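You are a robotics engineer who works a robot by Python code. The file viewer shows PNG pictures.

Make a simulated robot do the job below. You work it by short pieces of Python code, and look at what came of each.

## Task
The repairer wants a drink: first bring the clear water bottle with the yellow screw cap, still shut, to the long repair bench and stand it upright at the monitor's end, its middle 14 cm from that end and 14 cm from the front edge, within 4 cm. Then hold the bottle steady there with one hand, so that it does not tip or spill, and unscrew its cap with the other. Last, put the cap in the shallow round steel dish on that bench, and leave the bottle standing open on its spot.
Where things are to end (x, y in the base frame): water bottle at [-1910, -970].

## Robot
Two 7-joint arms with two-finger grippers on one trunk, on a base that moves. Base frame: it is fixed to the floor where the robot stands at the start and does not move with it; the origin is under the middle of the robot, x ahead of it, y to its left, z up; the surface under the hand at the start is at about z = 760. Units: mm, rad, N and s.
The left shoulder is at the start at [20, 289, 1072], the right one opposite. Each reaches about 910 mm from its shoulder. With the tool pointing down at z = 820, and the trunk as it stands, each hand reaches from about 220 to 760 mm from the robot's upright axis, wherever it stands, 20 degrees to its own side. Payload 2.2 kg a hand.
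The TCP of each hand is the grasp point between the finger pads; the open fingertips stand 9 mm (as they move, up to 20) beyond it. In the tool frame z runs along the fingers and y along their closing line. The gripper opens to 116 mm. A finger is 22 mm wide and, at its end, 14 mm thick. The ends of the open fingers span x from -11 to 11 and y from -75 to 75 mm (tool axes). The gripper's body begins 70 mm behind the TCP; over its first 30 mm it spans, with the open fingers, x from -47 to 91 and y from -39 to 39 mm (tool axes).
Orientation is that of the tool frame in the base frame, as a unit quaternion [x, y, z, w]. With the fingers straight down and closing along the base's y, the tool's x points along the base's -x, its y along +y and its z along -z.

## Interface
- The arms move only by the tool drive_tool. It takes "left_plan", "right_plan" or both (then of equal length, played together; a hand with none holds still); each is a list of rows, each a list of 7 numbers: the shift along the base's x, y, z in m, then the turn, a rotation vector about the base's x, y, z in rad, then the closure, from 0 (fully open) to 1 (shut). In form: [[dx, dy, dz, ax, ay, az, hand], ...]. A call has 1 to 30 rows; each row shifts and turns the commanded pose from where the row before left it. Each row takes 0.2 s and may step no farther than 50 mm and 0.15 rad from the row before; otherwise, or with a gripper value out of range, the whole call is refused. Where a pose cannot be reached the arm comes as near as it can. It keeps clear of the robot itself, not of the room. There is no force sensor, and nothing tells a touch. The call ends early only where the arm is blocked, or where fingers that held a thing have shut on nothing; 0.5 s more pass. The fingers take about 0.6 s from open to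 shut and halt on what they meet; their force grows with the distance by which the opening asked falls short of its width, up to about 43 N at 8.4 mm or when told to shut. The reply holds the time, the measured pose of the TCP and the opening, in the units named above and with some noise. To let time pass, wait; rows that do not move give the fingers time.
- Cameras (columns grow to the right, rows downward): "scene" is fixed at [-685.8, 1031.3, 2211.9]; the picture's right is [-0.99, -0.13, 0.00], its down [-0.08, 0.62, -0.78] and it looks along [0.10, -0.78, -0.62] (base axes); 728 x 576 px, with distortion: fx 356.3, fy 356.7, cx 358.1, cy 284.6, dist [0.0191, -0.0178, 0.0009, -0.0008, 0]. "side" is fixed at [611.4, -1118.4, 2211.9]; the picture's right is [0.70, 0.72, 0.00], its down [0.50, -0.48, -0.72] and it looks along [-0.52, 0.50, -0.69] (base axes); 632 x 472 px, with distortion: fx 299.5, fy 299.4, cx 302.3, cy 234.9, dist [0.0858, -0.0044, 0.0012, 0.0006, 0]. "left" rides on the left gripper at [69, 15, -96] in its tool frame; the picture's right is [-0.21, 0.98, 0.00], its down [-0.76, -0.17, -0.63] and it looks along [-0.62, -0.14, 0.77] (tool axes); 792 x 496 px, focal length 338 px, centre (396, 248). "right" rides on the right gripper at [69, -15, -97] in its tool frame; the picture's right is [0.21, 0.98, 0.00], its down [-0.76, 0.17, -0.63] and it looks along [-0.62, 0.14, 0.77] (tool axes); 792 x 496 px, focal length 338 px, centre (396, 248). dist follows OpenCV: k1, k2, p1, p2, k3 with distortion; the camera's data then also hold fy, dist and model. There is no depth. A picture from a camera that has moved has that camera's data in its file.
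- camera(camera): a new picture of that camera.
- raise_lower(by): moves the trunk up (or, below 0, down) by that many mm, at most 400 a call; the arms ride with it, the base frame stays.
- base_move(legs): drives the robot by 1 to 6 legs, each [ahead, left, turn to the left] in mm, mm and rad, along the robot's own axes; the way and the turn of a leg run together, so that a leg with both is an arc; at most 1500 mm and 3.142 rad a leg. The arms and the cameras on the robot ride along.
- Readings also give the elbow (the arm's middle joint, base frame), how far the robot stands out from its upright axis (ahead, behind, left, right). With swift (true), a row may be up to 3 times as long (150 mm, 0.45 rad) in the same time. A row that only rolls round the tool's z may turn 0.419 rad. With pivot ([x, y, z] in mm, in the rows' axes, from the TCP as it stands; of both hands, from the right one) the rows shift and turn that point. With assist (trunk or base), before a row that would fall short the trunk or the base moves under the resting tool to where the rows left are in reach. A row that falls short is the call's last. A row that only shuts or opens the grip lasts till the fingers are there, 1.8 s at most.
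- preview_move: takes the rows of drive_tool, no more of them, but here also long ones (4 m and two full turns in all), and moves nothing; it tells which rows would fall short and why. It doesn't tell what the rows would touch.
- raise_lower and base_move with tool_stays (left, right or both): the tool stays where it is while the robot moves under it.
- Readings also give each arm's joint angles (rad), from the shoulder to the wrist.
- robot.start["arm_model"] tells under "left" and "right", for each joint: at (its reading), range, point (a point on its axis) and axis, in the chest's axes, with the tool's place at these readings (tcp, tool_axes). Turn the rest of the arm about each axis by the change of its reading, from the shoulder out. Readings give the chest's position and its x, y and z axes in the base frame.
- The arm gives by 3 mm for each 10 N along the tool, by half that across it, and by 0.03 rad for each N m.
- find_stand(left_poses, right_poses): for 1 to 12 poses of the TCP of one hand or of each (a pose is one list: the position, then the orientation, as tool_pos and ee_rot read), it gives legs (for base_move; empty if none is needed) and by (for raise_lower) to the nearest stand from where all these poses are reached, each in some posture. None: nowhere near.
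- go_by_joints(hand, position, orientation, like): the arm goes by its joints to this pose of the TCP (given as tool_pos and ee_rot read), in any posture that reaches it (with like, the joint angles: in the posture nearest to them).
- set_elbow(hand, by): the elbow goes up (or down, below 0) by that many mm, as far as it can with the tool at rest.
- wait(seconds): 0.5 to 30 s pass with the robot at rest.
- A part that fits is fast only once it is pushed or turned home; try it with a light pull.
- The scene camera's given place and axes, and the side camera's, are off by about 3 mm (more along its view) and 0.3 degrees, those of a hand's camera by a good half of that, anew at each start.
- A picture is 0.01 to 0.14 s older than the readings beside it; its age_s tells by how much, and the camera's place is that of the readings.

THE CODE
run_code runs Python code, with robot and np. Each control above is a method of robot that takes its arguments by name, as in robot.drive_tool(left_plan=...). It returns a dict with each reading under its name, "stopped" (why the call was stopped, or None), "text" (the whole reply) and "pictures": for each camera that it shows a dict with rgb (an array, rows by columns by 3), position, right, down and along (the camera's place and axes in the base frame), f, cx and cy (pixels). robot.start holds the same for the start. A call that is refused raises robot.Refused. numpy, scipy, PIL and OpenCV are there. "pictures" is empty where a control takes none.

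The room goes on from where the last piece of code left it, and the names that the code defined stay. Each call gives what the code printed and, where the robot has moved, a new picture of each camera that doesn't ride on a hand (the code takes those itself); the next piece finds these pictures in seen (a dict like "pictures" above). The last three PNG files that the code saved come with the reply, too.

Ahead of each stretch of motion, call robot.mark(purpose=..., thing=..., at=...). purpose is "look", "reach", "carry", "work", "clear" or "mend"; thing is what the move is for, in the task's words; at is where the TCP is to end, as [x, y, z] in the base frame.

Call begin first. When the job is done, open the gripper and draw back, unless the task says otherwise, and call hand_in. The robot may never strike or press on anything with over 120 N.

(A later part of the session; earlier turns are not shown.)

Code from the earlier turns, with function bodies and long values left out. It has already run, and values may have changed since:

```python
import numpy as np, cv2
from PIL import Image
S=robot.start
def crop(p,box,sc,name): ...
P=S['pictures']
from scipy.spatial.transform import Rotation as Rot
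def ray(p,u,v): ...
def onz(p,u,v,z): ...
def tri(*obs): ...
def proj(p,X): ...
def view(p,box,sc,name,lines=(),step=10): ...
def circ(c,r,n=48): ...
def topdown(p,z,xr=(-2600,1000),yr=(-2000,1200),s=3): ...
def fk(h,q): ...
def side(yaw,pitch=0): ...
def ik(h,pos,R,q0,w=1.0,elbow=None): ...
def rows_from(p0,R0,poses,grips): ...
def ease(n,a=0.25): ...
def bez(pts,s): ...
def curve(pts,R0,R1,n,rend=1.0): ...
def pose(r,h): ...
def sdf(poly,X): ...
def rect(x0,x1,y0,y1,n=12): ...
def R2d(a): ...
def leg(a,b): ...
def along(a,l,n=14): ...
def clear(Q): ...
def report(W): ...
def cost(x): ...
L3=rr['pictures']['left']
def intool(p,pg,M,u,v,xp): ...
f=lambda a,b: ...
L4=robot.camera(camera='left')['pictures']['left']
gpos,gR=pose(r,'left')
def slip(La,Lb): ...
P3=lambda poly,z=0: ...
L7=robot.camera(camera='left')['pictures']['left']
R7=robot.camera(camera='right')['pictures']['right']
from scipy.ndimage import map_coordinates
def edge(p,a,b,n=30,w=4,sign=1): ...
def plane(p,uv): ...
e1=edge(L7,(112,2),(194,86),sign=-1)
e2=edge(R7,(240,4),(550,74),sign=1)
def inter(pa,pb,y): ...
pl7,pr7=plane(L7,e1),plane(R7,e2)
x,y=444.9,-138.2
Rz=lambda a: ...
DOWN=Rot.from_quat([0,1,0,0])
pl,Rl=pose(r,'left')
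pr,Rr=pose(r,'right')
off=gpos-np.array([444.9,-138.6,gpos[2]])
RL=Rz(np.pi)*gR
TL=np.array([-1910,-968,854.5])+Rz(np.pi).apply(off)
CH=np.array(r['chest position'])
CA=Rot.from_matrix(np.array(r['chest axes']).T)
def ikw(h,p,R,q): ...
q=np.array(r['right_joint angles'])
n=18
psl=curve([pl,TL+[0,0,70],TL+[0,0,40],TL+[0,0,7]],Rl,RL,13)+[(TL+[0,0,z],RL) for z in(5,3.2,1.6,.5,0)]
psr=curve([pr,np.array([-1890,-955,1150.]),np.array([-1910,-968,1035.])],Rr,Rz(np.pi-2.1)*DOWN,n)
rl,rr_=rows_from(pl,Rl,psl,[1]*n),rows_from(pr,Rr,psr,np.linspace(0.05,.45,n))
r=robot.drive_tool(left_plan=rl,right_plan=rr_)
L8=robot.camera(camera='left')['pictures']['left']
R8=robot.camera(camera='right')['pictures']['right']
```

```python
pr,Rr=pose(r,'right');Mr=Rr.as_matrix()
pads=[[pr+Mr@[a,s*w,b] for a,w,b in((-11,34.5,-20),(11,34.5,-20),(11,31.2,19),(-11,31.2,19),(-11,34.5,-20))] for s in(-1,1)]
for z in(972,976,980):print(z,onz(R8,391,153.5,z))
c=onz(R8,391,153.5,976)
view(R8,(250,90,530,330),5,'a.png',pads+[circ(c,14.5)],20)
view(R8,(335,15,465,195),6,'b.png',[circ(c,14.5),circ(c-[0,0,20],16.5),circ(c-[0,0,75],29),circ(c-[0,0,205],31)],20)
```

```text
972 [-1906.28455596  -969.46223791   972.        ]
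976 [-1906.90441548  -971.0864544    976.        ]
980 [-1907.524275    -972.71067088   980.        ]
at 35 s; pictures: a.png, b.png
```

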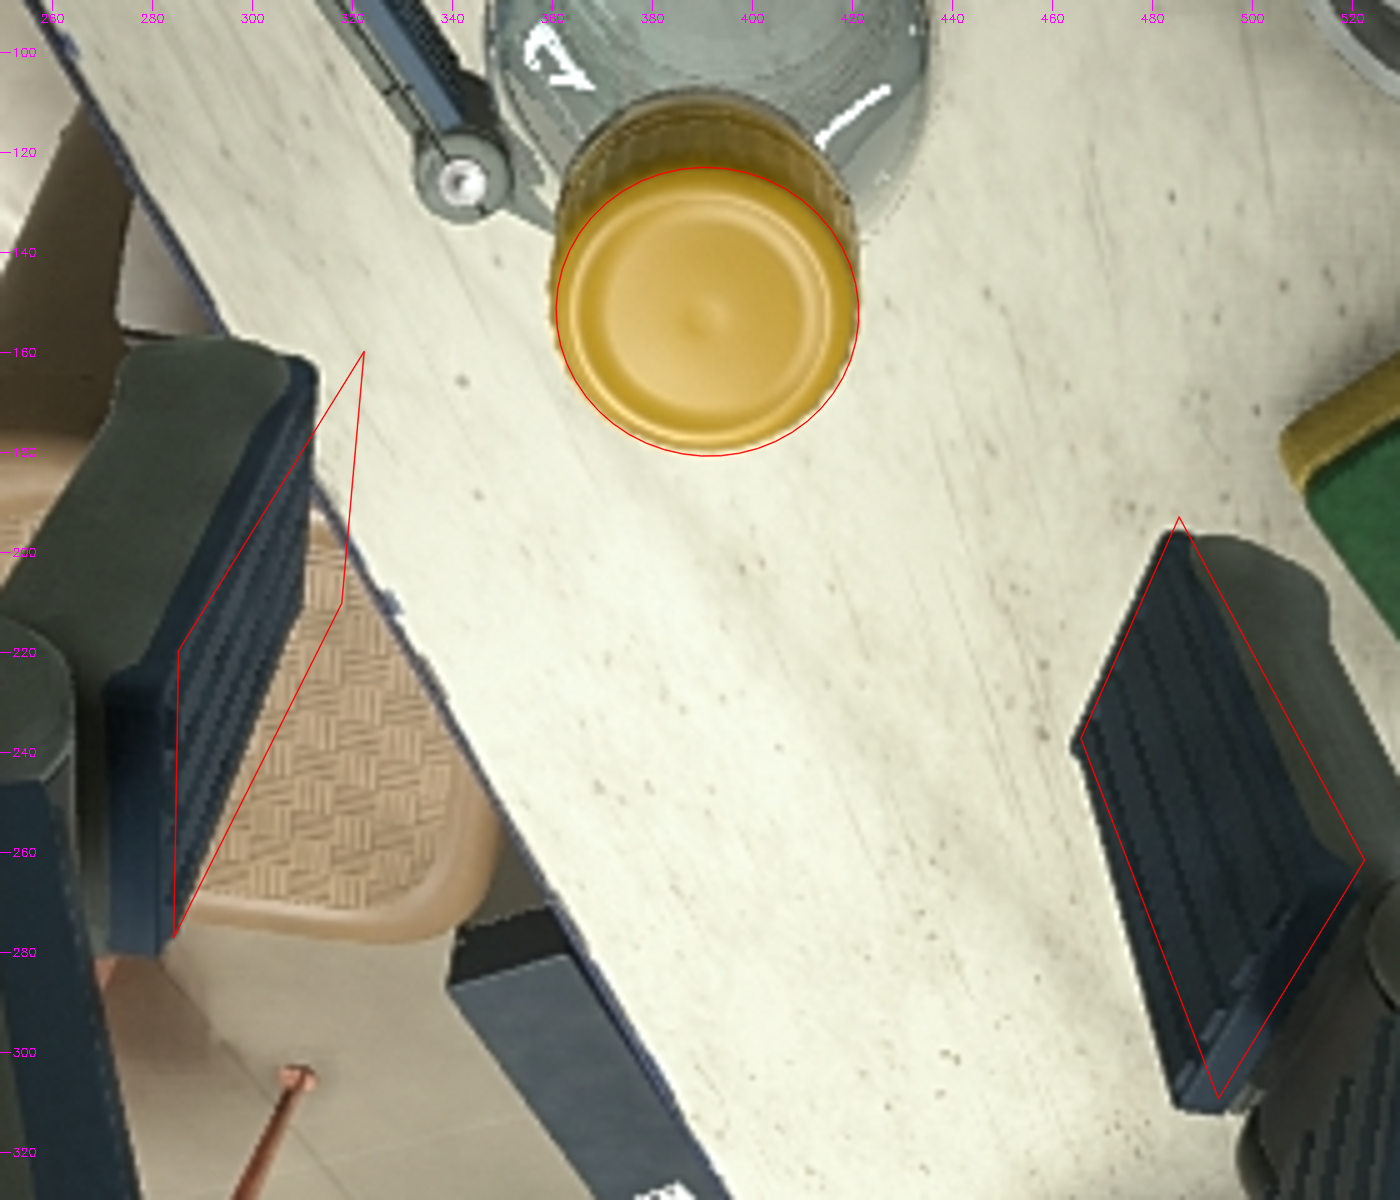

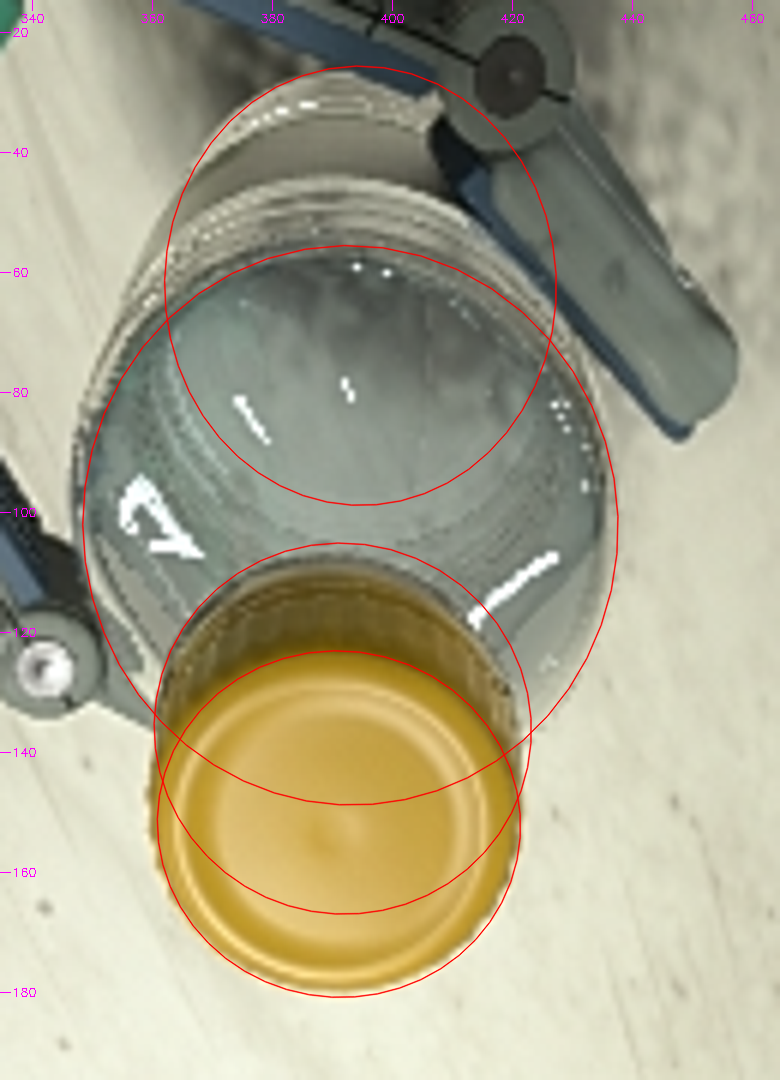

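```python
C=np.array([-1908.8,-969.3,983.5])
Rc=Rz(np.pi-2.75)*DOWN
ps=curve([pr,C+[0,0,20],C],Rr,Rc,7)
rows=rows_from(pr,Rr,ps,np.linspace(.48,.6,7))
pv=robot.preview_move(right_plan=rows)['text'];print(pv)
if 'every row' in pv:
    robot.mark(purpose='reach',thing='yellow screw cap',at=C.tolist())
    r=robot.drive_tool(right_plan=rows);print(r['text'])
    R9=robot.camera(camera='right')['pictures']['right']
    pr,Rr=pose(r,'right');Mr=Rr.as_matrix();w=r['right_width']/2
    pads=[[pr+Mr@[a,s*ww,b] for a,ww,b in((-11,w+5,-20),(11,w+5,-20),(11,w,19.5),(-11,w,19.5),(-11,w+5,-20))] for s in(-1,1)]
    view(R9,(280,120,520,340),5,'a.png',pads+[circ([*pr[:2],976],14.5)],20)
```

```text
every row is in reach
time: 38.1
left_tool_pos: [-1911.6, -964.0, 858.1]
left_ee_rot: [0.674, -0.388, -0.544, -0.314]
left_width: 54.0
left_joint angles: [1.834, -0.229, 0.792, 1.611, -0.419, 0.757, -0.538]
left_elbow: [-1782.2, -1378.9, 1140.5]
right_tool_pos: [-1906.6, -970.1, 986.2]
right_ee_rot: [-0.197, 0.98, 0.004, 0.002]
right_width: 44.3
right_joint angles: [2.679, -0.005, 0.183, 1.794, -0.11, -0.894, 2.981]
right_elbow: [-1625.1, -910.5, 1384.9]
right joints allow a turn about the tool's z of: [0.349, -6.283]
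trunk travel left (down, up): [-215.0, 275.0]
robot x, y, heading: [-1419.7, -1192.6, -3.141]
stands out: [574.0, 300.0, 356.0, 347.0]
chest position: [-1421.9, -1192.0, 1071.5]
chest axes: [[-1.0, -0.0018, -0.0034], [0.0018, -1.0, 0.0011], [-0.0034, 0.0011, 1.0]]
at 38 s; pictures: scene, side, a.png
```

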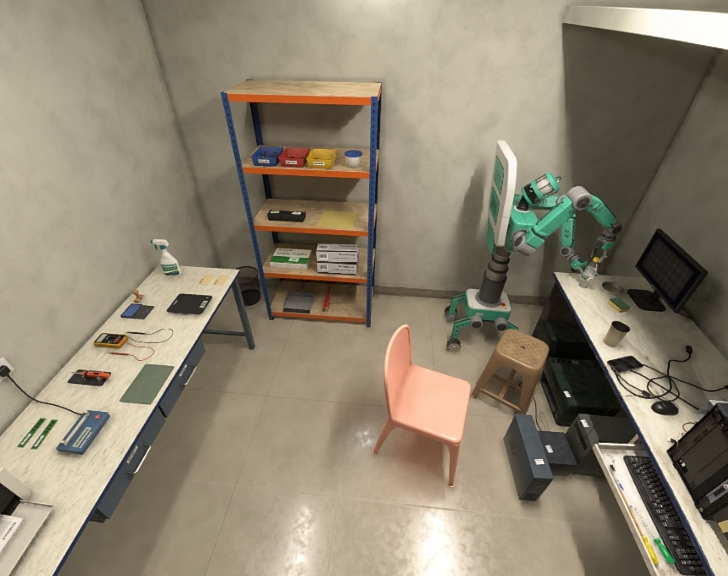

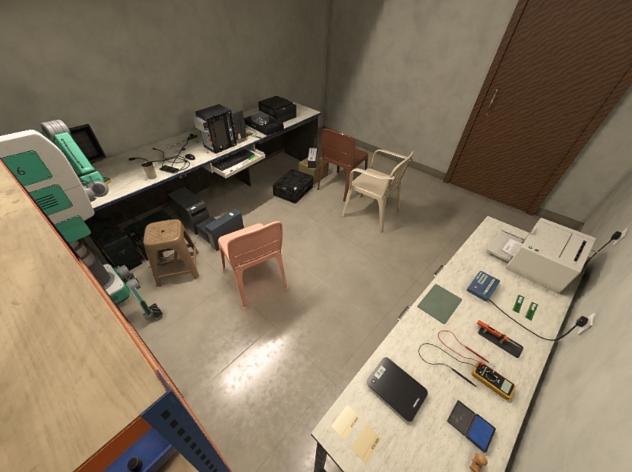

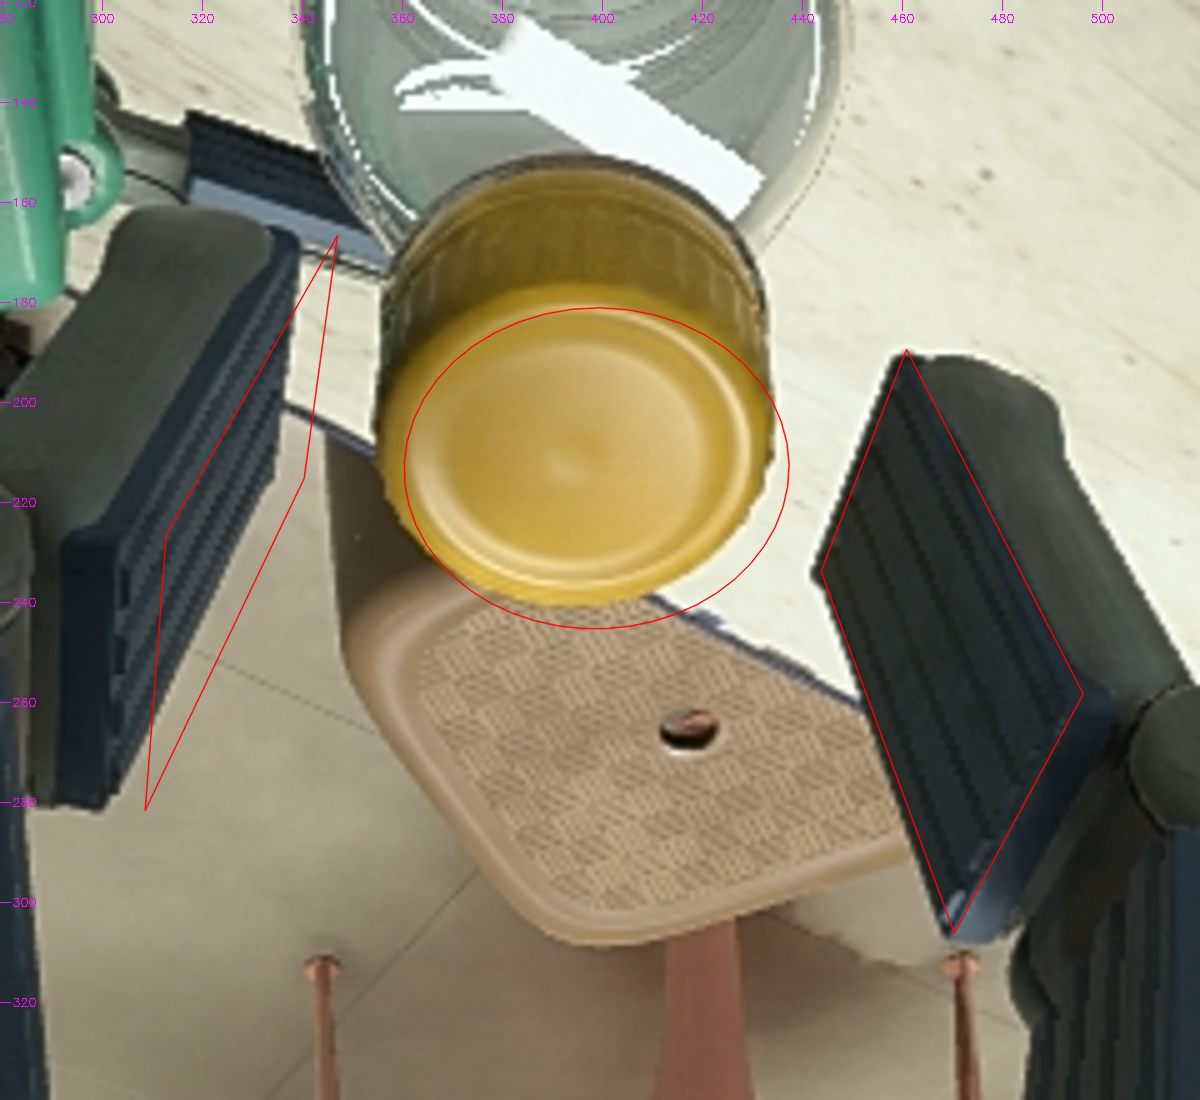

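```python
def camR(p):return np.c_[p['right'],p['down'],p['along']]
ps0,Rs0=pose(S,'right');Tc=Rs0.inv().apply(P['right']['position']-ps0);Mc=Rs0.as_matrix().T@camR(P['right']);print(Tc)
def tcp_of(p):
    M=camR(p)@Mc.T;return p['position']-M@Tc,Rot.from_matrix(M)
cr=robot.camera(camera='right');R9b=cr['pictures']['right'];print(cr.keys())
print(tcp_of(R8)[0],tcp_of(R9)[0],tcp_of(R9b)[0],tcp_of(R9b)[1].as_matrix()[:,2])
pt,Rt=tcp_of(R9);Mt=Rt.as_matrix()
for n,(u,v),xp in[('L tip+',(339.3,167),11),('L tip-',(334.5,215),-11),('R tip+',(458.5,190.5),11),('R tip-',(441.7,234.3),-11)]:print(n,intool(R9,pt,Mt,u,v,xp))
def cor(p,dt=np.array([0,1.7,0.])):
    q=dict(p);q['position']=p['position']+tcp_of(p)[1].apply(dt);return q
print(tri((cor(R8),390.3,153),(cor(R9),394.5,210.5)))
for z in(974,976,978):print(onz(cor(R8),390.3,153,z),onz(cor(R9),394.5,210.5,z))
```

```text
[ 68.57865289 -14.3        -94.52644269]
dict_keys(['stopped', 'text', 'taken', 'pictures'])
[-1908.18660975  -968.07528985  1035.20004661] [-1906.92472605  -972.35114133   987.62350226] [-1906.92472605  -972.35114133   987.62350226] [-0.00144072  0.00565933 -0.99998295]
L tip+ [ 11.  -22.6  17.1]
L tip- [-11.  -22.4  18.5]
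R tip+ [11.  22.2 17.2]
R tip- [-11.   22.6  18.4]
(array([-1908.2,  -970.9,   976.2]), [0.3, 0.3])
[-1907.81930031  -969.76178164   974.        ] [-1907.07418399  -970.39104203   974.        ]
[-1908.13232114  -970.56945286   976.        ] [-1908.14970275  -971.14358983   976.        ]
[-1908.44534196  -971.37712408   978.        ] [-1909.2252215   -971.89613763   978.        ]
at 38 s; pictures: none, as the robot has not moved
```

```python
r=robot.drive_tool(right_plan=[[0,-.0003,-.0025,0,0,0,.66],[0,0,0,0,0,0,1.0]]);print(r['text'])
R10=robot.camera(camera='right')['pictures']['right'];L10=robot.camera(camera='left')['pictures']['left'];print(slip(L8,L10))
view(R10,(280,120,520,340),5,'a.png',[],20)
```

```text
time: 39.1
left_tool_pos: [-1911.7, -964.1, 858.0]
left_ee_rot: [0.674, -0.389, -0.543, -0.315]
left_width: 54.0
left_joint angles: [1.833, -0.229, 0.792, 1.609, -0.421, 0.757, -0.536]
left_elbow: [-1782.2, -1378.9, 1140.5]
right_tool_pos: [-1906.9, -971.3, 984.5]
right_ee_rot: [-0.197, 0.98, 0.001, 0.003]
right_width: 29.5
right_joint angles: [2.676, -0.024, 0.164, 1.792, -0.075, -0.888, 2.951]
right_elbow: [-1627.3, -921.4, 1382.9]
right joints allow a turn about the tool's z of: [0.349, -6.283]
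trunk travel left (down, up): [-215.0, 275.0]
robot x, y, heading: [-1419.7, -1192.6, -3.141]
stands out: [574.0, 301.0, 356.0, 348.0]
chest position: [-1421.7, -1192.1, 1071.7]
chest axes: [[-1.0, -0.0017, -0.0032], [0.0017, -1.0, 0.001], [-0.0032, 0.001, 1.0]]
(0, 0, 0.99)
at 39 s; pictures: scene, side, a.png
```

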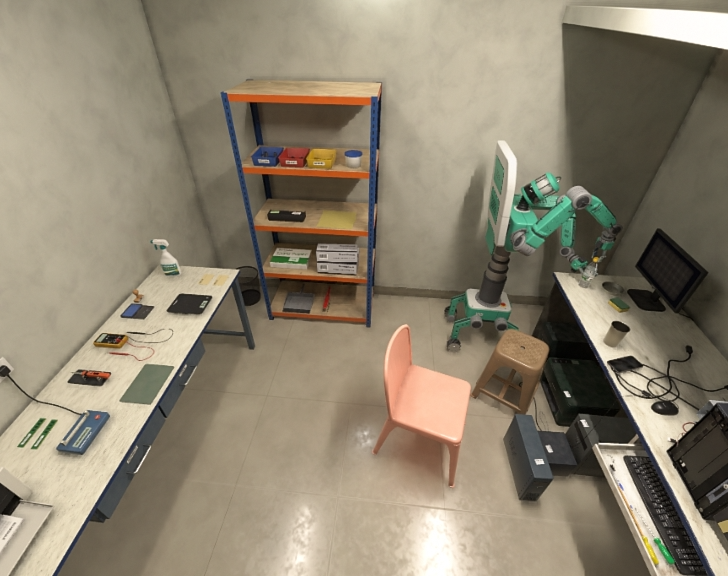

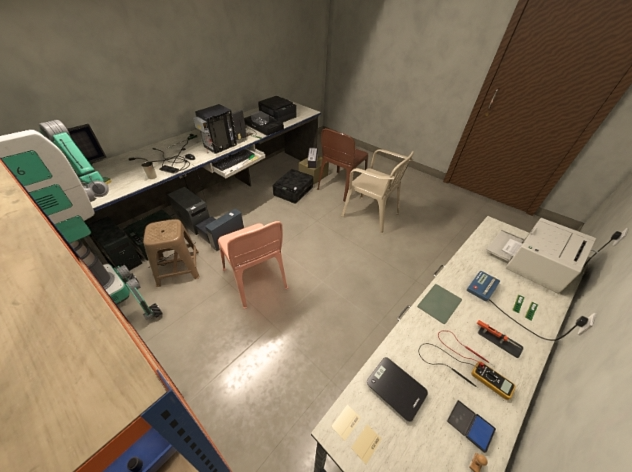

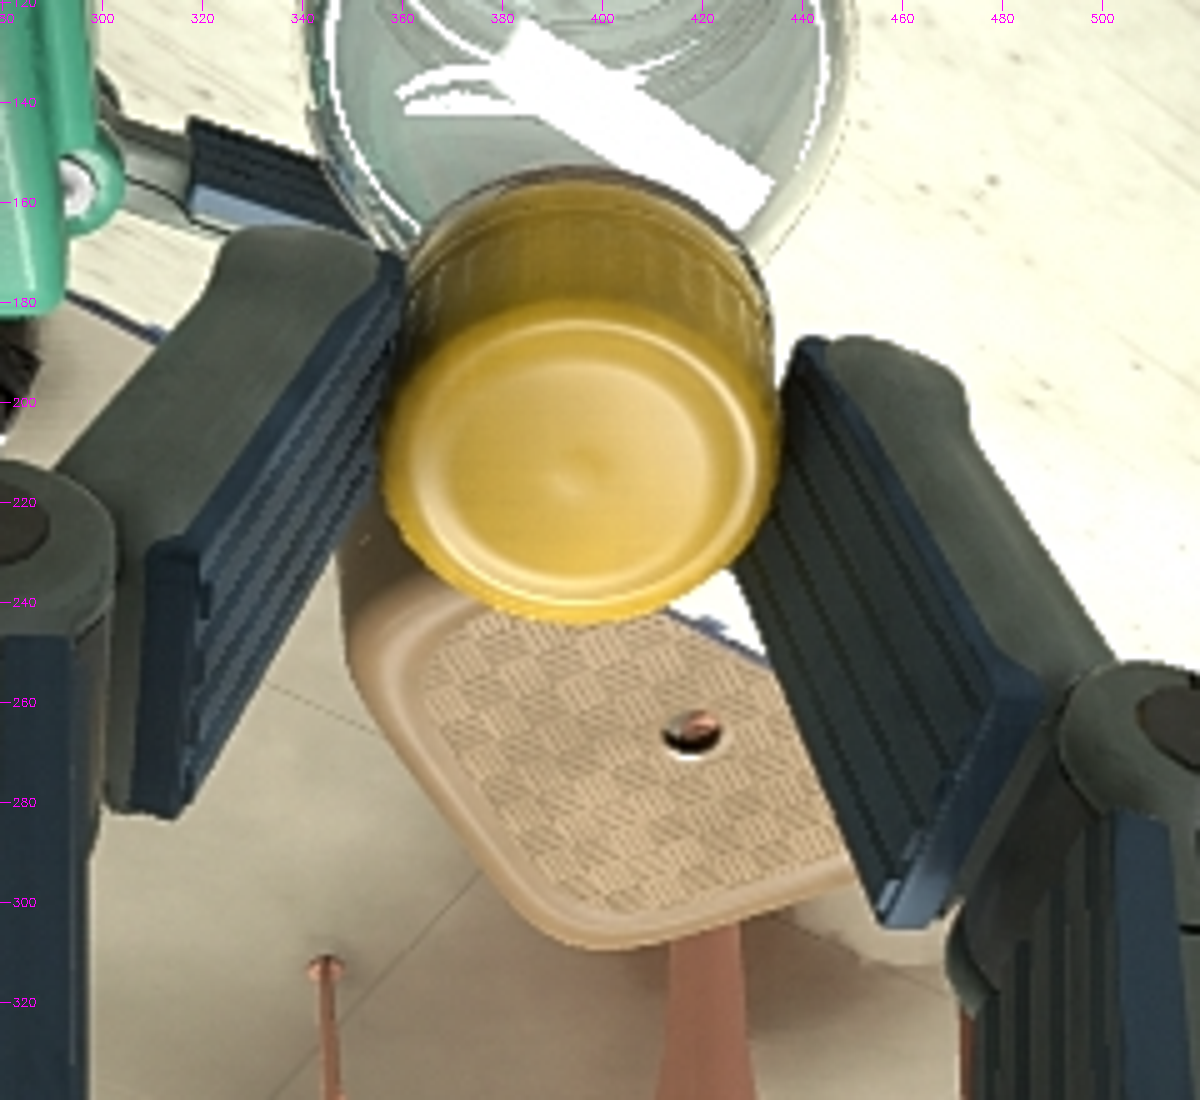

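```python
robot.mark(purpose='work',thing='yellow screw cap',at=[-1908,-970,990])
rows=[[0,0,.00015,0,0,a,1.0] for a in [.06,.12]+[.148]*10]
r=robot.drive_tool(right_plan=rows);print(r['text'])
turned=sum(x[5] for x in rows)
R11=robot.camera(camera='right')['pictures']['right'];L11=robot.camera(camera='left')['pictures']['left'];print(slip(L8,L11),turned)
def pair(a,b,name,box=(340,140,455,255),sc=7):
    x0,y0,x1,y1=box;im=np.hstack([a['rgb'][y0:y1,x0:x1],b['rgb'][y0:y1,x0:x1]])
    Image.fromarray(im).resize((im.shape[1]*sc,im.shape[0]*sc),Image.BICUBIC).save(name)
pair(R10,R11,'a.png');view(R11,(0,0,792,496),1.5,'b.png',[],50)
```

```text
time: 41.9
left_tool_pos: [-1911.5, -964.1, 858.1]
left_ee_rot: [0.674, -0.387, -0.545, -0.314]
left_width: 53.8
left_joint angles: [1.834, -0.227, 0.792, 1.613, -0.419, 0.764, -0.539]
left_elbow: [-1778.9, -1378.5, 1141.4]
right_tool_pos: [-1907.8, -970.4, 985.8]
right_ee_rot: [0.856, -0.517, -0.004, 0.002]
right_width: 29.5
right_joint angles: [2.599, 0.255, 0.431, 1.799, -0.531, -0.972, 1.669]
right_elbow: [-1647.9, -823.7, 1362.1]
right joints allow a turn about the tool's z of: [2.094, -5.061]
trunk travel left (down, up): [-215.0, 275.0]
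robot x, y, heading: [-1419.7, -1192.6, -3.141]
stands out: [545.0, 300.0, 356.0, 441.0]
chest position: [-1421.3, -1191.4, 1070.0]
chest axes: [[-1.0, -0.0017, -0.0036], [0.0017, -1.0, 0.0018], [-0.0036, 0.0018, 1.0]]
(0, 0, 0.98) 1.66
at 42 s; pictures: scene, side, a.png, b.png
```

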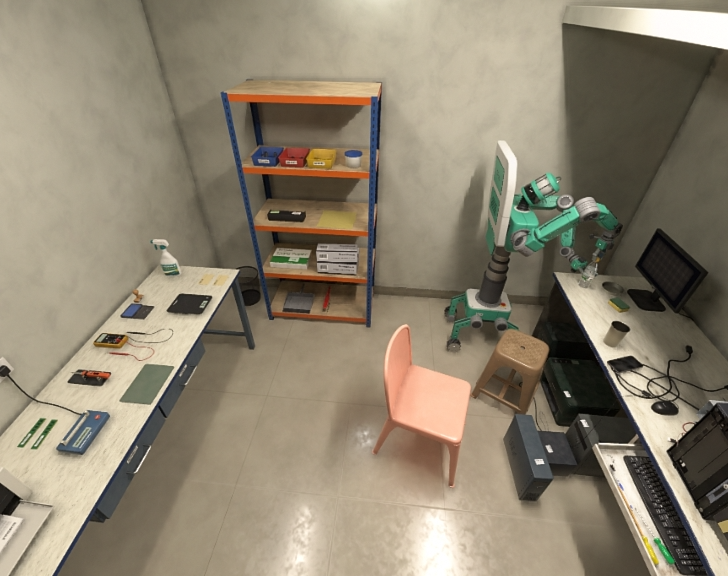

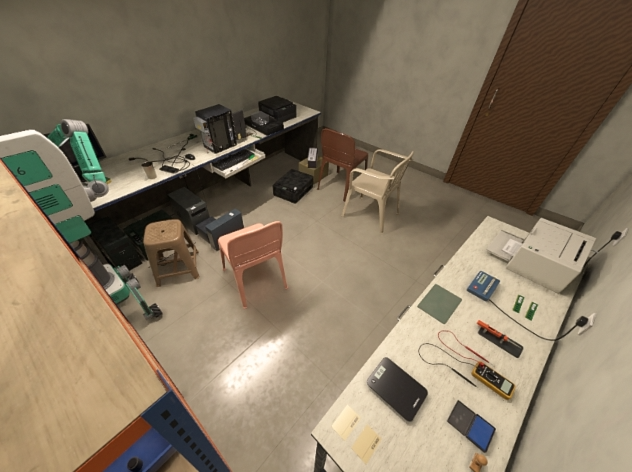

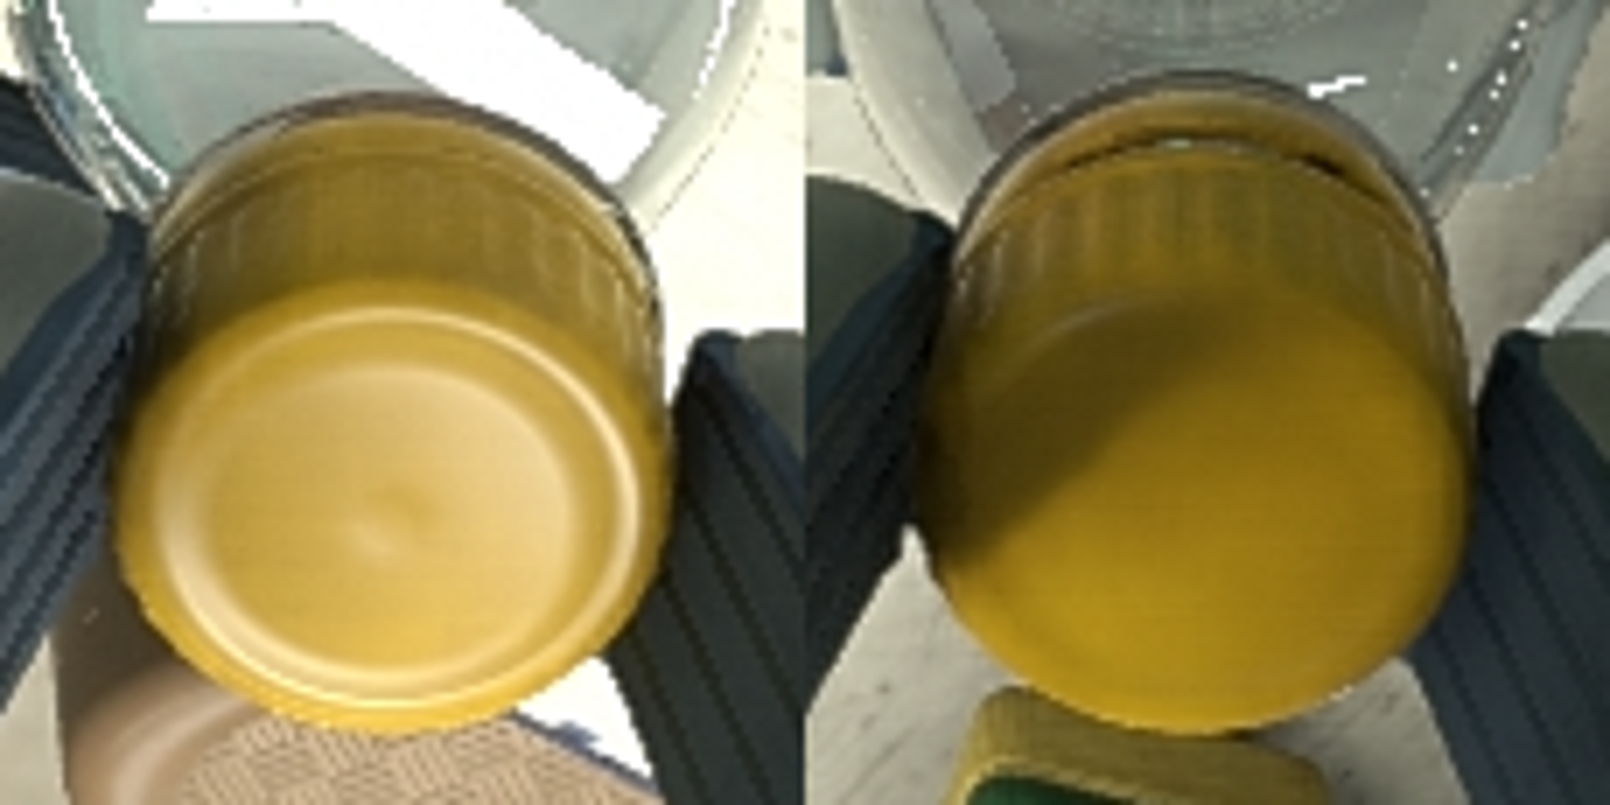

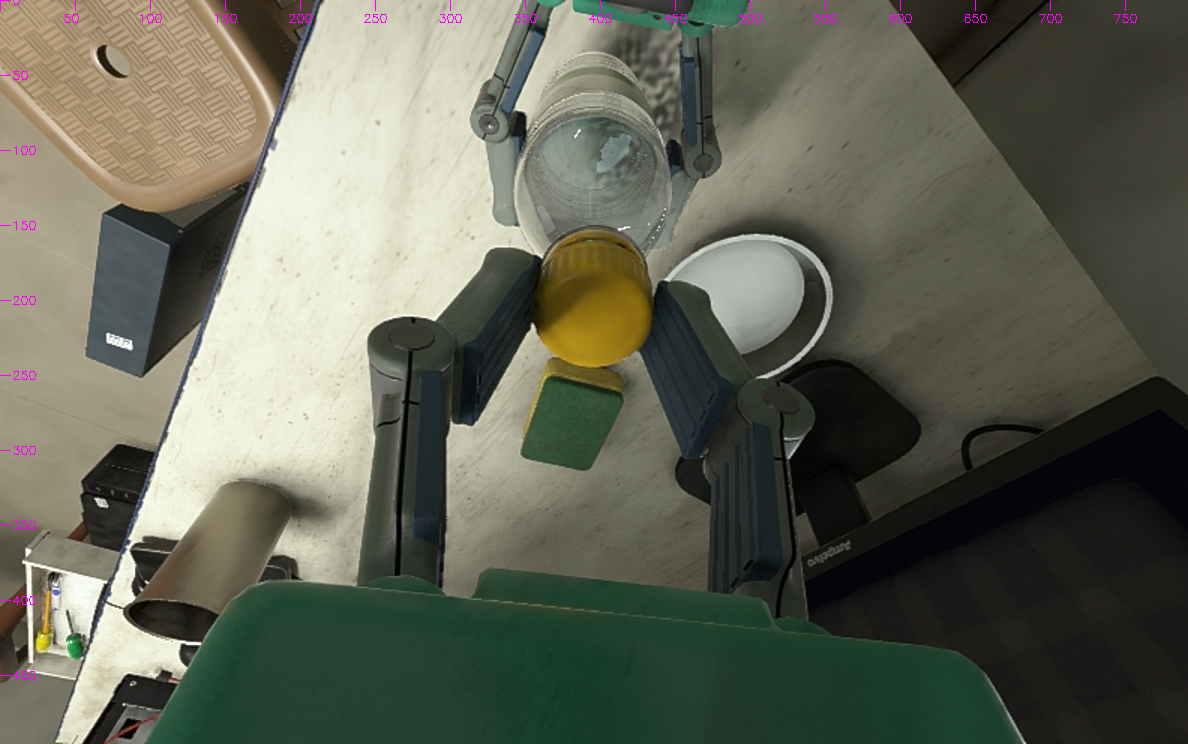

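```python
rows=[[0,0,.00021,0,0,.149,1.0]]*30
pv=robot.preview_move(right_plan=rows)['text'];print(pv)
if 'every row' in pv:
    r=robot.drive_tool(right_plan=rows);print(r['text'])
    turned+=sum(x[5] for x in rows)
    R12=robot.camera(camera='right')['pictures']['right'];L12=robot.camera(camera='left')['pictures']['left'];print(slip(L8,L12),turned)
    pair(R10,R12,'a.png');view(R12,(0,0,792,496),1.5,'b.png',[],50)
```

```text
every row is in reach
time: 48.2
left_tool_pos: [-1911.8, -963.9, 858.0]
left_ee_rot: [0.672, -0.386, -0.547, -0.316]
left_width: 53.8
left_joint angles: [1.831, -0.223, 0.794, 1.614, -0.426, 0.766, -0.536]
left_elbow: [-1780.0, -1379.7, 1141.3]
right_tool_pos: [-1907.3, -970.5, 991.2]
right_ee_rot: [-0.121, 0.993, -0.001, 0.003]
right_width: 29.5
right_joint angles: [2.142, 0.663, 1.176, 1.787, -1.143, -1.466, -2.37]
right_elbow: [-1701.3, -704.9, 1225.8]
right joints allow a turn about the tool's z of: [6.283, -0.698]
trunk travel left (down, up): [-215.0, 275.0]
robot x, y, heading: [-1419.7, -1192.6, -3.141]
stands out: [581.0, 300.0, 355.0, 571.0]
chest position: [-1421.7, -1190.1, 1069.8]
chest axes: [[-1.0, -0.0017, -0.0039], [0.0017, -1.0, 0.0024], [-0.0039, 0.0023, 1.0]]
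(1, 2, 0.98) 6.13
at 48 s; pictures: scene, side, a.png, b.png
```

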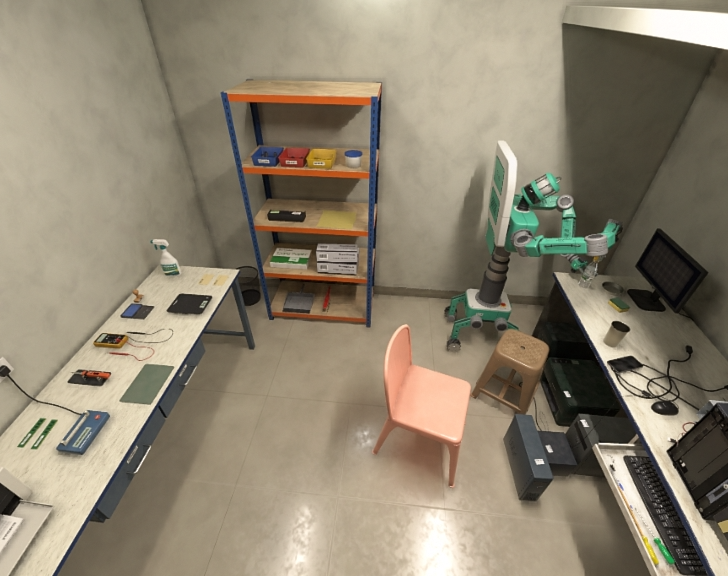

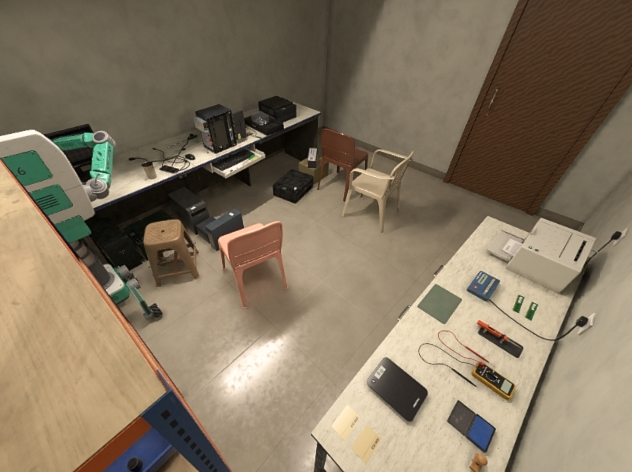

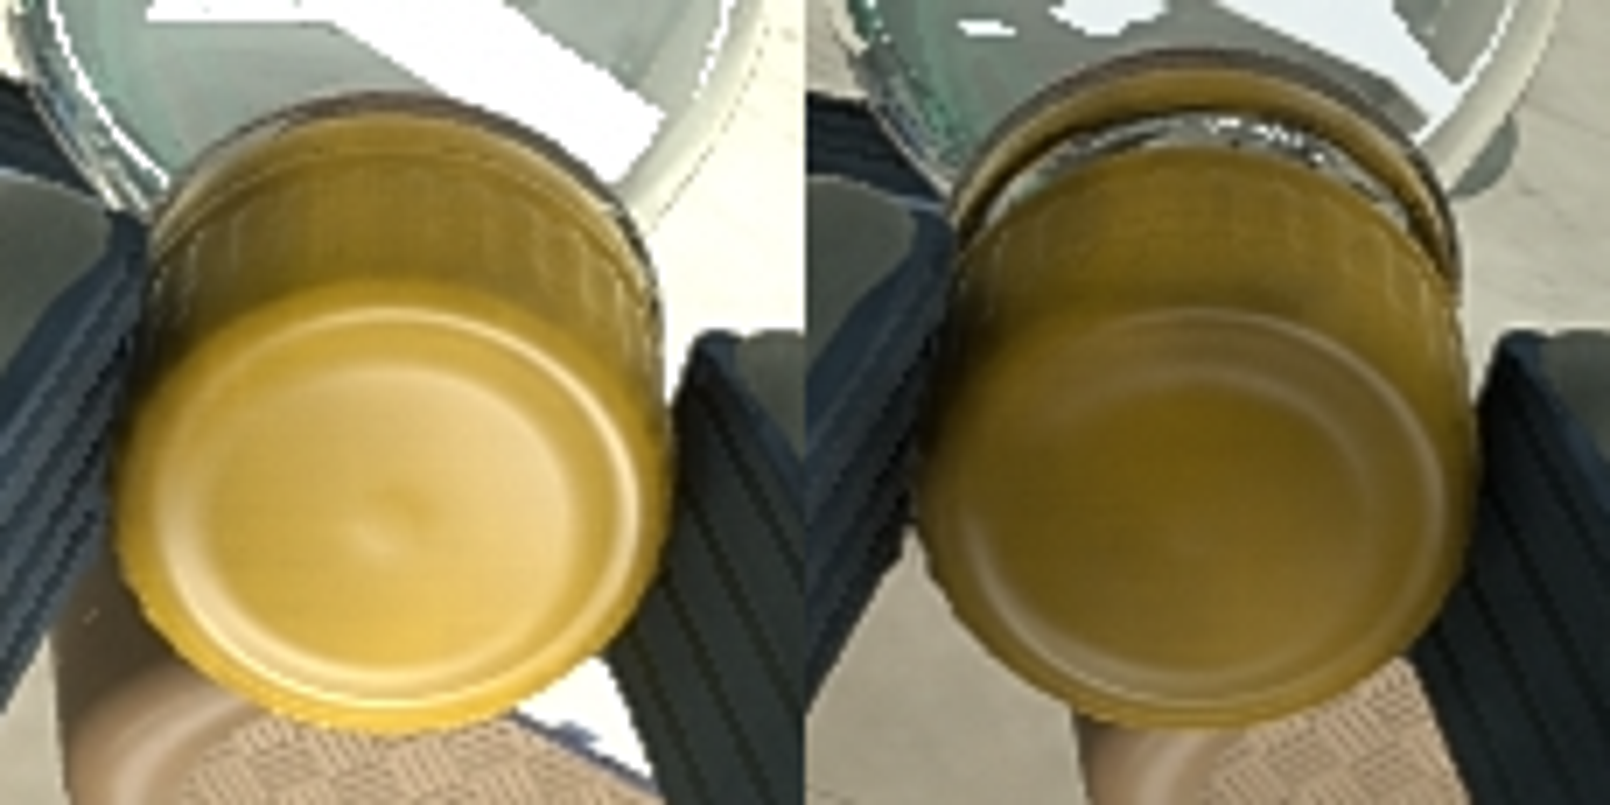

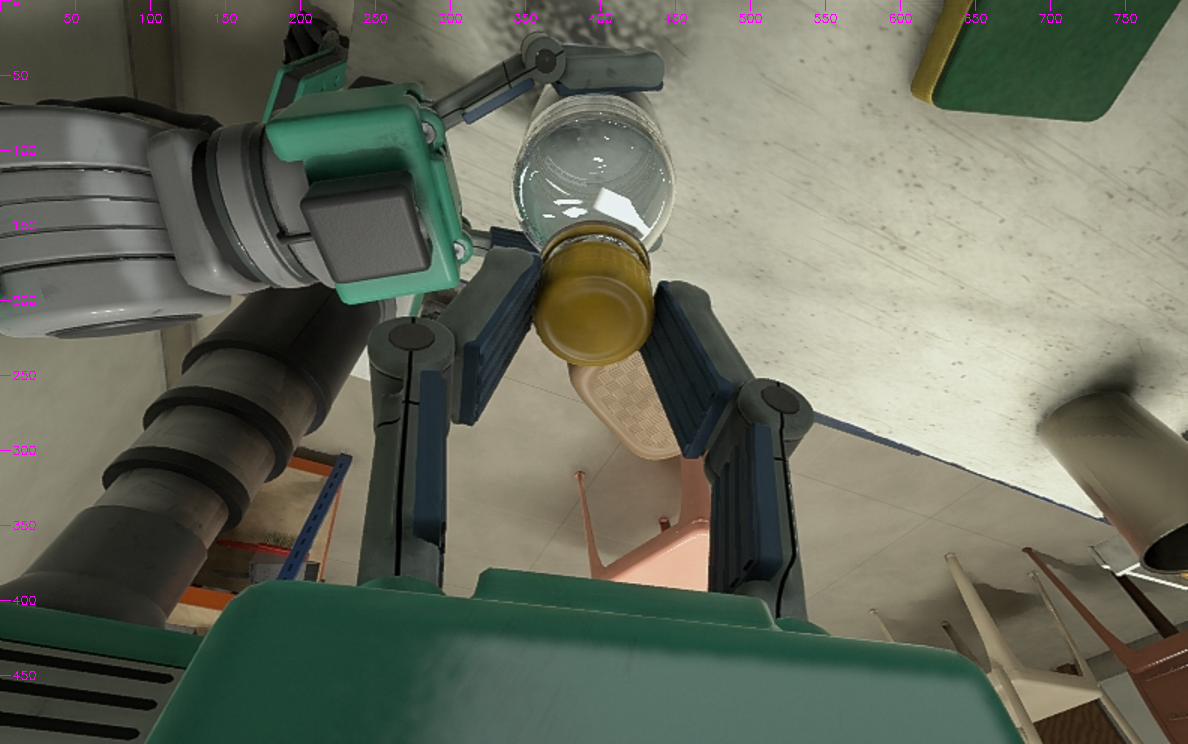

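```python
rows=[[0,0,.0004,0,0,.14,1.0],[0,0,.0008,0,0,.14,1.0],[0,0,.0015,0,0,.13,1.0],[0,0,.002,0,0,.06,1.0],[0,0,.002,0,0,0,1.0]]
r=robot.drive_tool(right_plan=rows);print(r['text'])
turned+=sum(x[5] for x in rows)
R13=robot.camera(camera='right')['pictures']['right'];L13=robot.camera(camera='left')['pictures']['left'];print(slip(L8,L13),turned)
pair(R12,R13,'a.png',(340,130,455,250))
# dish from three pictures
print(tri((R7,393.5,238),(R11,497,207)))
for z in(780,785,790):print(onz(R7,393.5,238,z))
D=onz(R7,393.5,238,785)
ls=[circ(D,58),circ([*D[:2],762],48)]
view(R11,(420,130,580,280),5,'b.png',ls,20);view(R8,(480,0,680,140),5,'c.png',ls,20)
```

```text
time: 49.4
left_tool_pos: [-1911.8, -964.0, 858.0]
left_ee_rot: [0.672, -0.386, -0.547, -0.316]
left_width: 53.8
left_joint angles: [1.829, -0.223, 0.794, 1.613, -0.428, 0.768, -0.534]
left_elbow: [-1780.0, -1379.7, 1141.3]
right_tool_pos: [-1907.0, -969.8, 997.7]
right_ee_rot: [-0.347, 0.938, 0.002, 0.002]
right_width: 29.5
right_joint angles: [2.11, 0.67, 1.234, 1.782, -1.168, -1.51, -2.824]
right_elbow: [-1707.5, -699.5, 1220.1]
right joints allow a turn about the tool's z of: [6.283, -0.175]
trunk travel left (down, up): [-215.0, 275.0]
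robot x, y, heading: [-1419.7, -1192.6, -3.141]
stands out: [555.0, 300.0, 355.0, 572.0]
chest position: [-1422.2, -1191.2, 1071.7]
chest axes: [[-1.0, -0.0018, -0.0039], [0.0017, -1.0, 0.0024], [-0.0039, 0.0024, 1.0]]
(1, 2, 0.98) 6.6
(array([-2082.2,  -941.4,   763.5]), [1.8, 1.8])
[-2072.07446964  -938.74651978   780.        ]
[-2068.32754821  -937.95624607   785.        ]
[-2064.58062678  -937.16597235   790.        ]
at 49 s; pictures: scene, side, a.png, b.png, c.png
```

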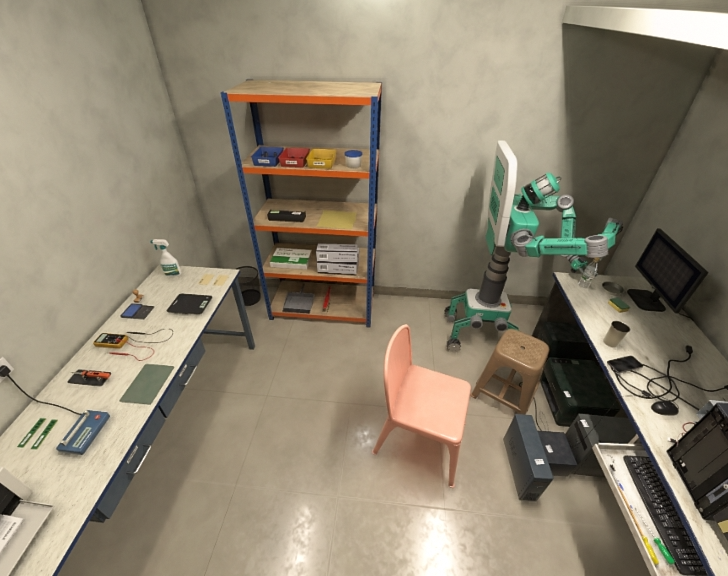

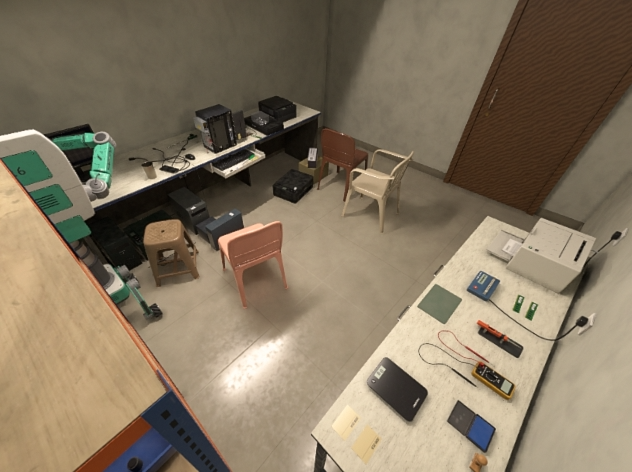

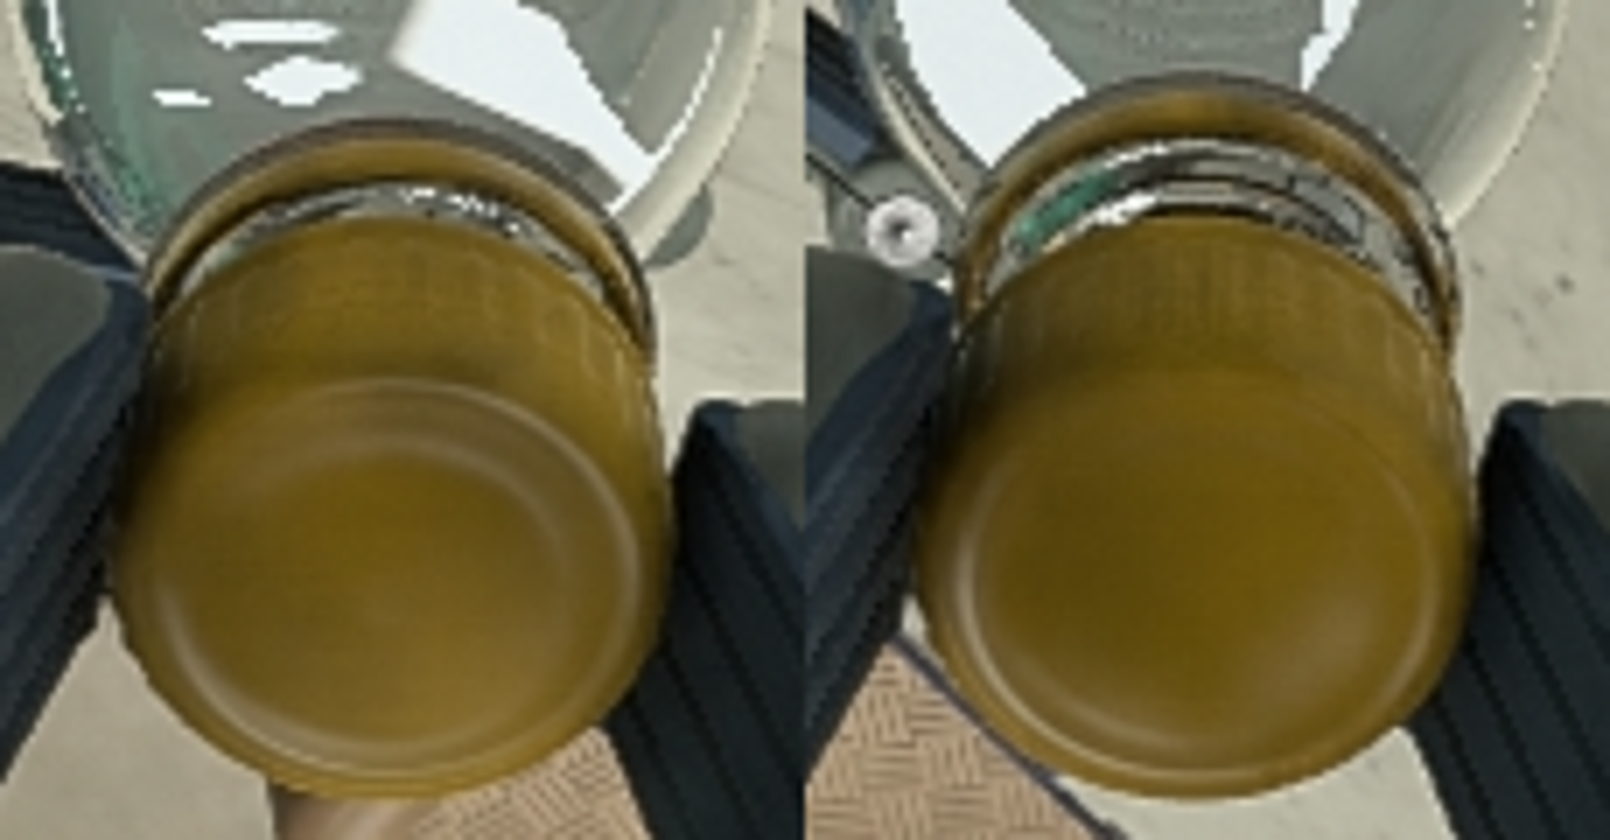

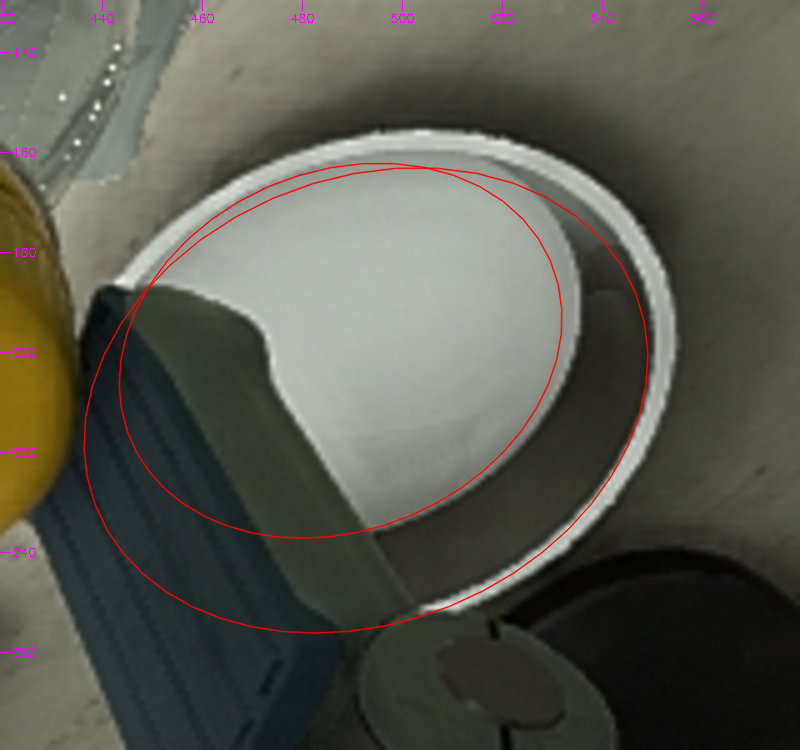

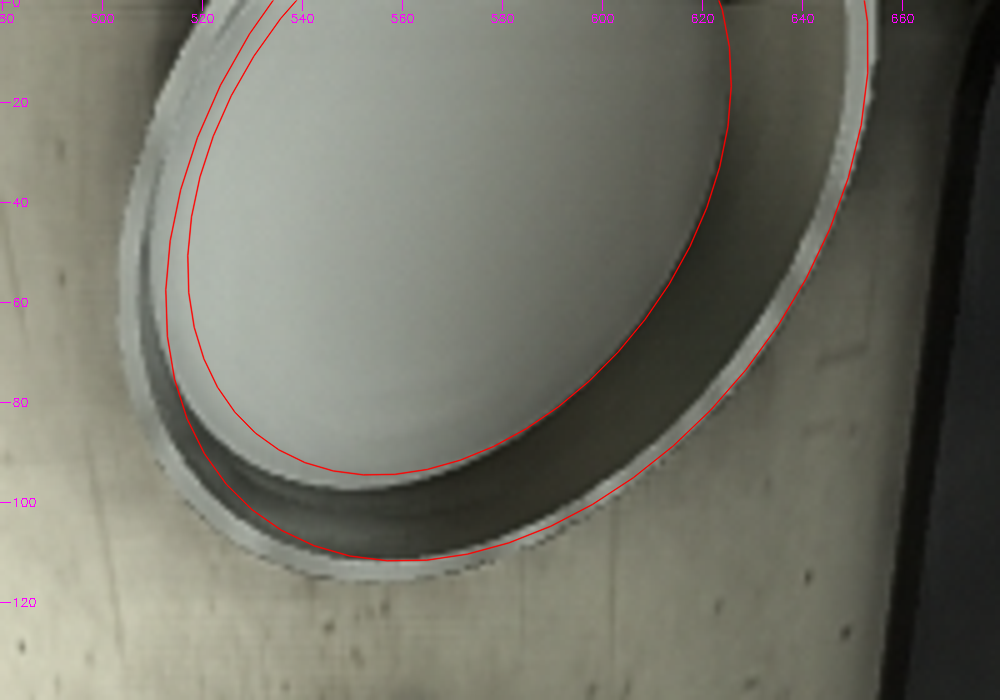

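```python
pr,Rr=pose(r,'right');D=np.array([-2067,-939,785.5])
Rd=Rz(np.pi-2.75+turned-0.1)*DOWN
ps=[(pr+[0,0,6],Rr),(pr+[0,0,16],Rr)]+curve([pr+[0,0,18],pr+[-10,2,60],[D[0],D[1],1080],[D[0],D[1],960],D+[0,0,5]],Rr,Rd,14)+[(D+[0,0,2],Rd),(D,Rd)]
q=np.array(r['right_joint angles']);md=1e9
for p,R in ps:
    q,e=ikw('right',p,R,q);pts=CA.apply(fk('right',q)[2])+CH
    seg=np.r_[np.linspace(pts[3],pts[4],10),np.linspace(pts[4],pts[5],20)]
    dist=np.linalg.norm(seg-[-1908,-970,974],axis=1).min();md=min(md,dist)
    print(p.round(),round(q[6],2),round(e,1),pts[3].round(),int(dist))
rows=rows_from(pr,Rr,ps,[1.0]*len(ps))
pv=robot.preview_move(right_plan=rows)['text'];print(pv)
if 'every row' in pv and md>105:
    robot.mark(purpose='carry',thing='yellow screw cap',at=D.tolist())
    r=robot.drive_tool(right_plan=rows);print(r['text'])
    R14=robot.camera(camera='right')['pictures']['right'];L14=robot.camera(camera='left')['pictures']['left'];print(slip(L8,L14))
    view(R14,(0,0,792,496),1.5,'a.png',[],50);view(L14,(0,0,792,496),1.5,'b.png',[],50)
```

```text
[-1907.  -970.  1004.] -2.83 0.0 [-1706.  -700.  1218.] 237
[-1907.  -970.  1014.] -2.84 0.0 [-1705.  -701.  1222.] 247
[-1910.  -969.  1023.] -2.85 0.0 [-1705.  -703.  1225.] 256
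[-1924.  -967.  1034.] -2.89 0.0 [-1707.  -709.  1228.] 268
[-1949.  -962.  1043.] -2.95 0.0 [-1715.  -721.  1228.] 278
[-1981.  -955.  1042.] -3.0 0.0 [-1734.  -731.  1204.] 277
[-2011.  -950.  1029.] -3.0 5.3 [-1767.  -747.  1117.] 240
[-2034.  -945.  1005.] -3.0 17.0 [-1769.  -749.  1115.] 227
[-2049.  -942.   975.] -3.0 22.9 [-1770.  -749.  1109.] 210
[-2058.  -941.   943.] -3.0 25.0 [-1770.  -749.  1101.] 191
[-2063.  -940.   910.] -3.0 25.0 [-1771.  -749.  1092.] 171
[-2066.  -939.   877.] -3.0 24.0 [-1772.  -750.  1082.] 152
[-2067.  -939.   844.] -3.0 22.6 [-1773.  -752.  1072.] 135
[-2067.  -939.   816.] -3.0 21.6 [-1774.  -755.  1063.] 123
[-2067.  -939.   799.] -3.0 21.1 [-1775.  -757.  1057.] 117
[-2067.  -939.   790.] -3.0 21.0 [-1775.  -758.  1055.] 114
[-2067.  -939.   788.] -3.0 21.0 [-1775.  -758.  1054.] 113
[-2067.  -939.   786.] -3.0 21.1 [-1775.  -758.  1053.] 113
right hand would fall short: row 7, 8, 9, 10 (row 7: joint 6, 7 at its end (1 is at the shoulder); short by 8.0 mm and 0.0 rad; another posture of the arm reaches the last pose; with assist the robot looks for a place from which the rows are in reach)
at 49 s; pictures: scene, side
```

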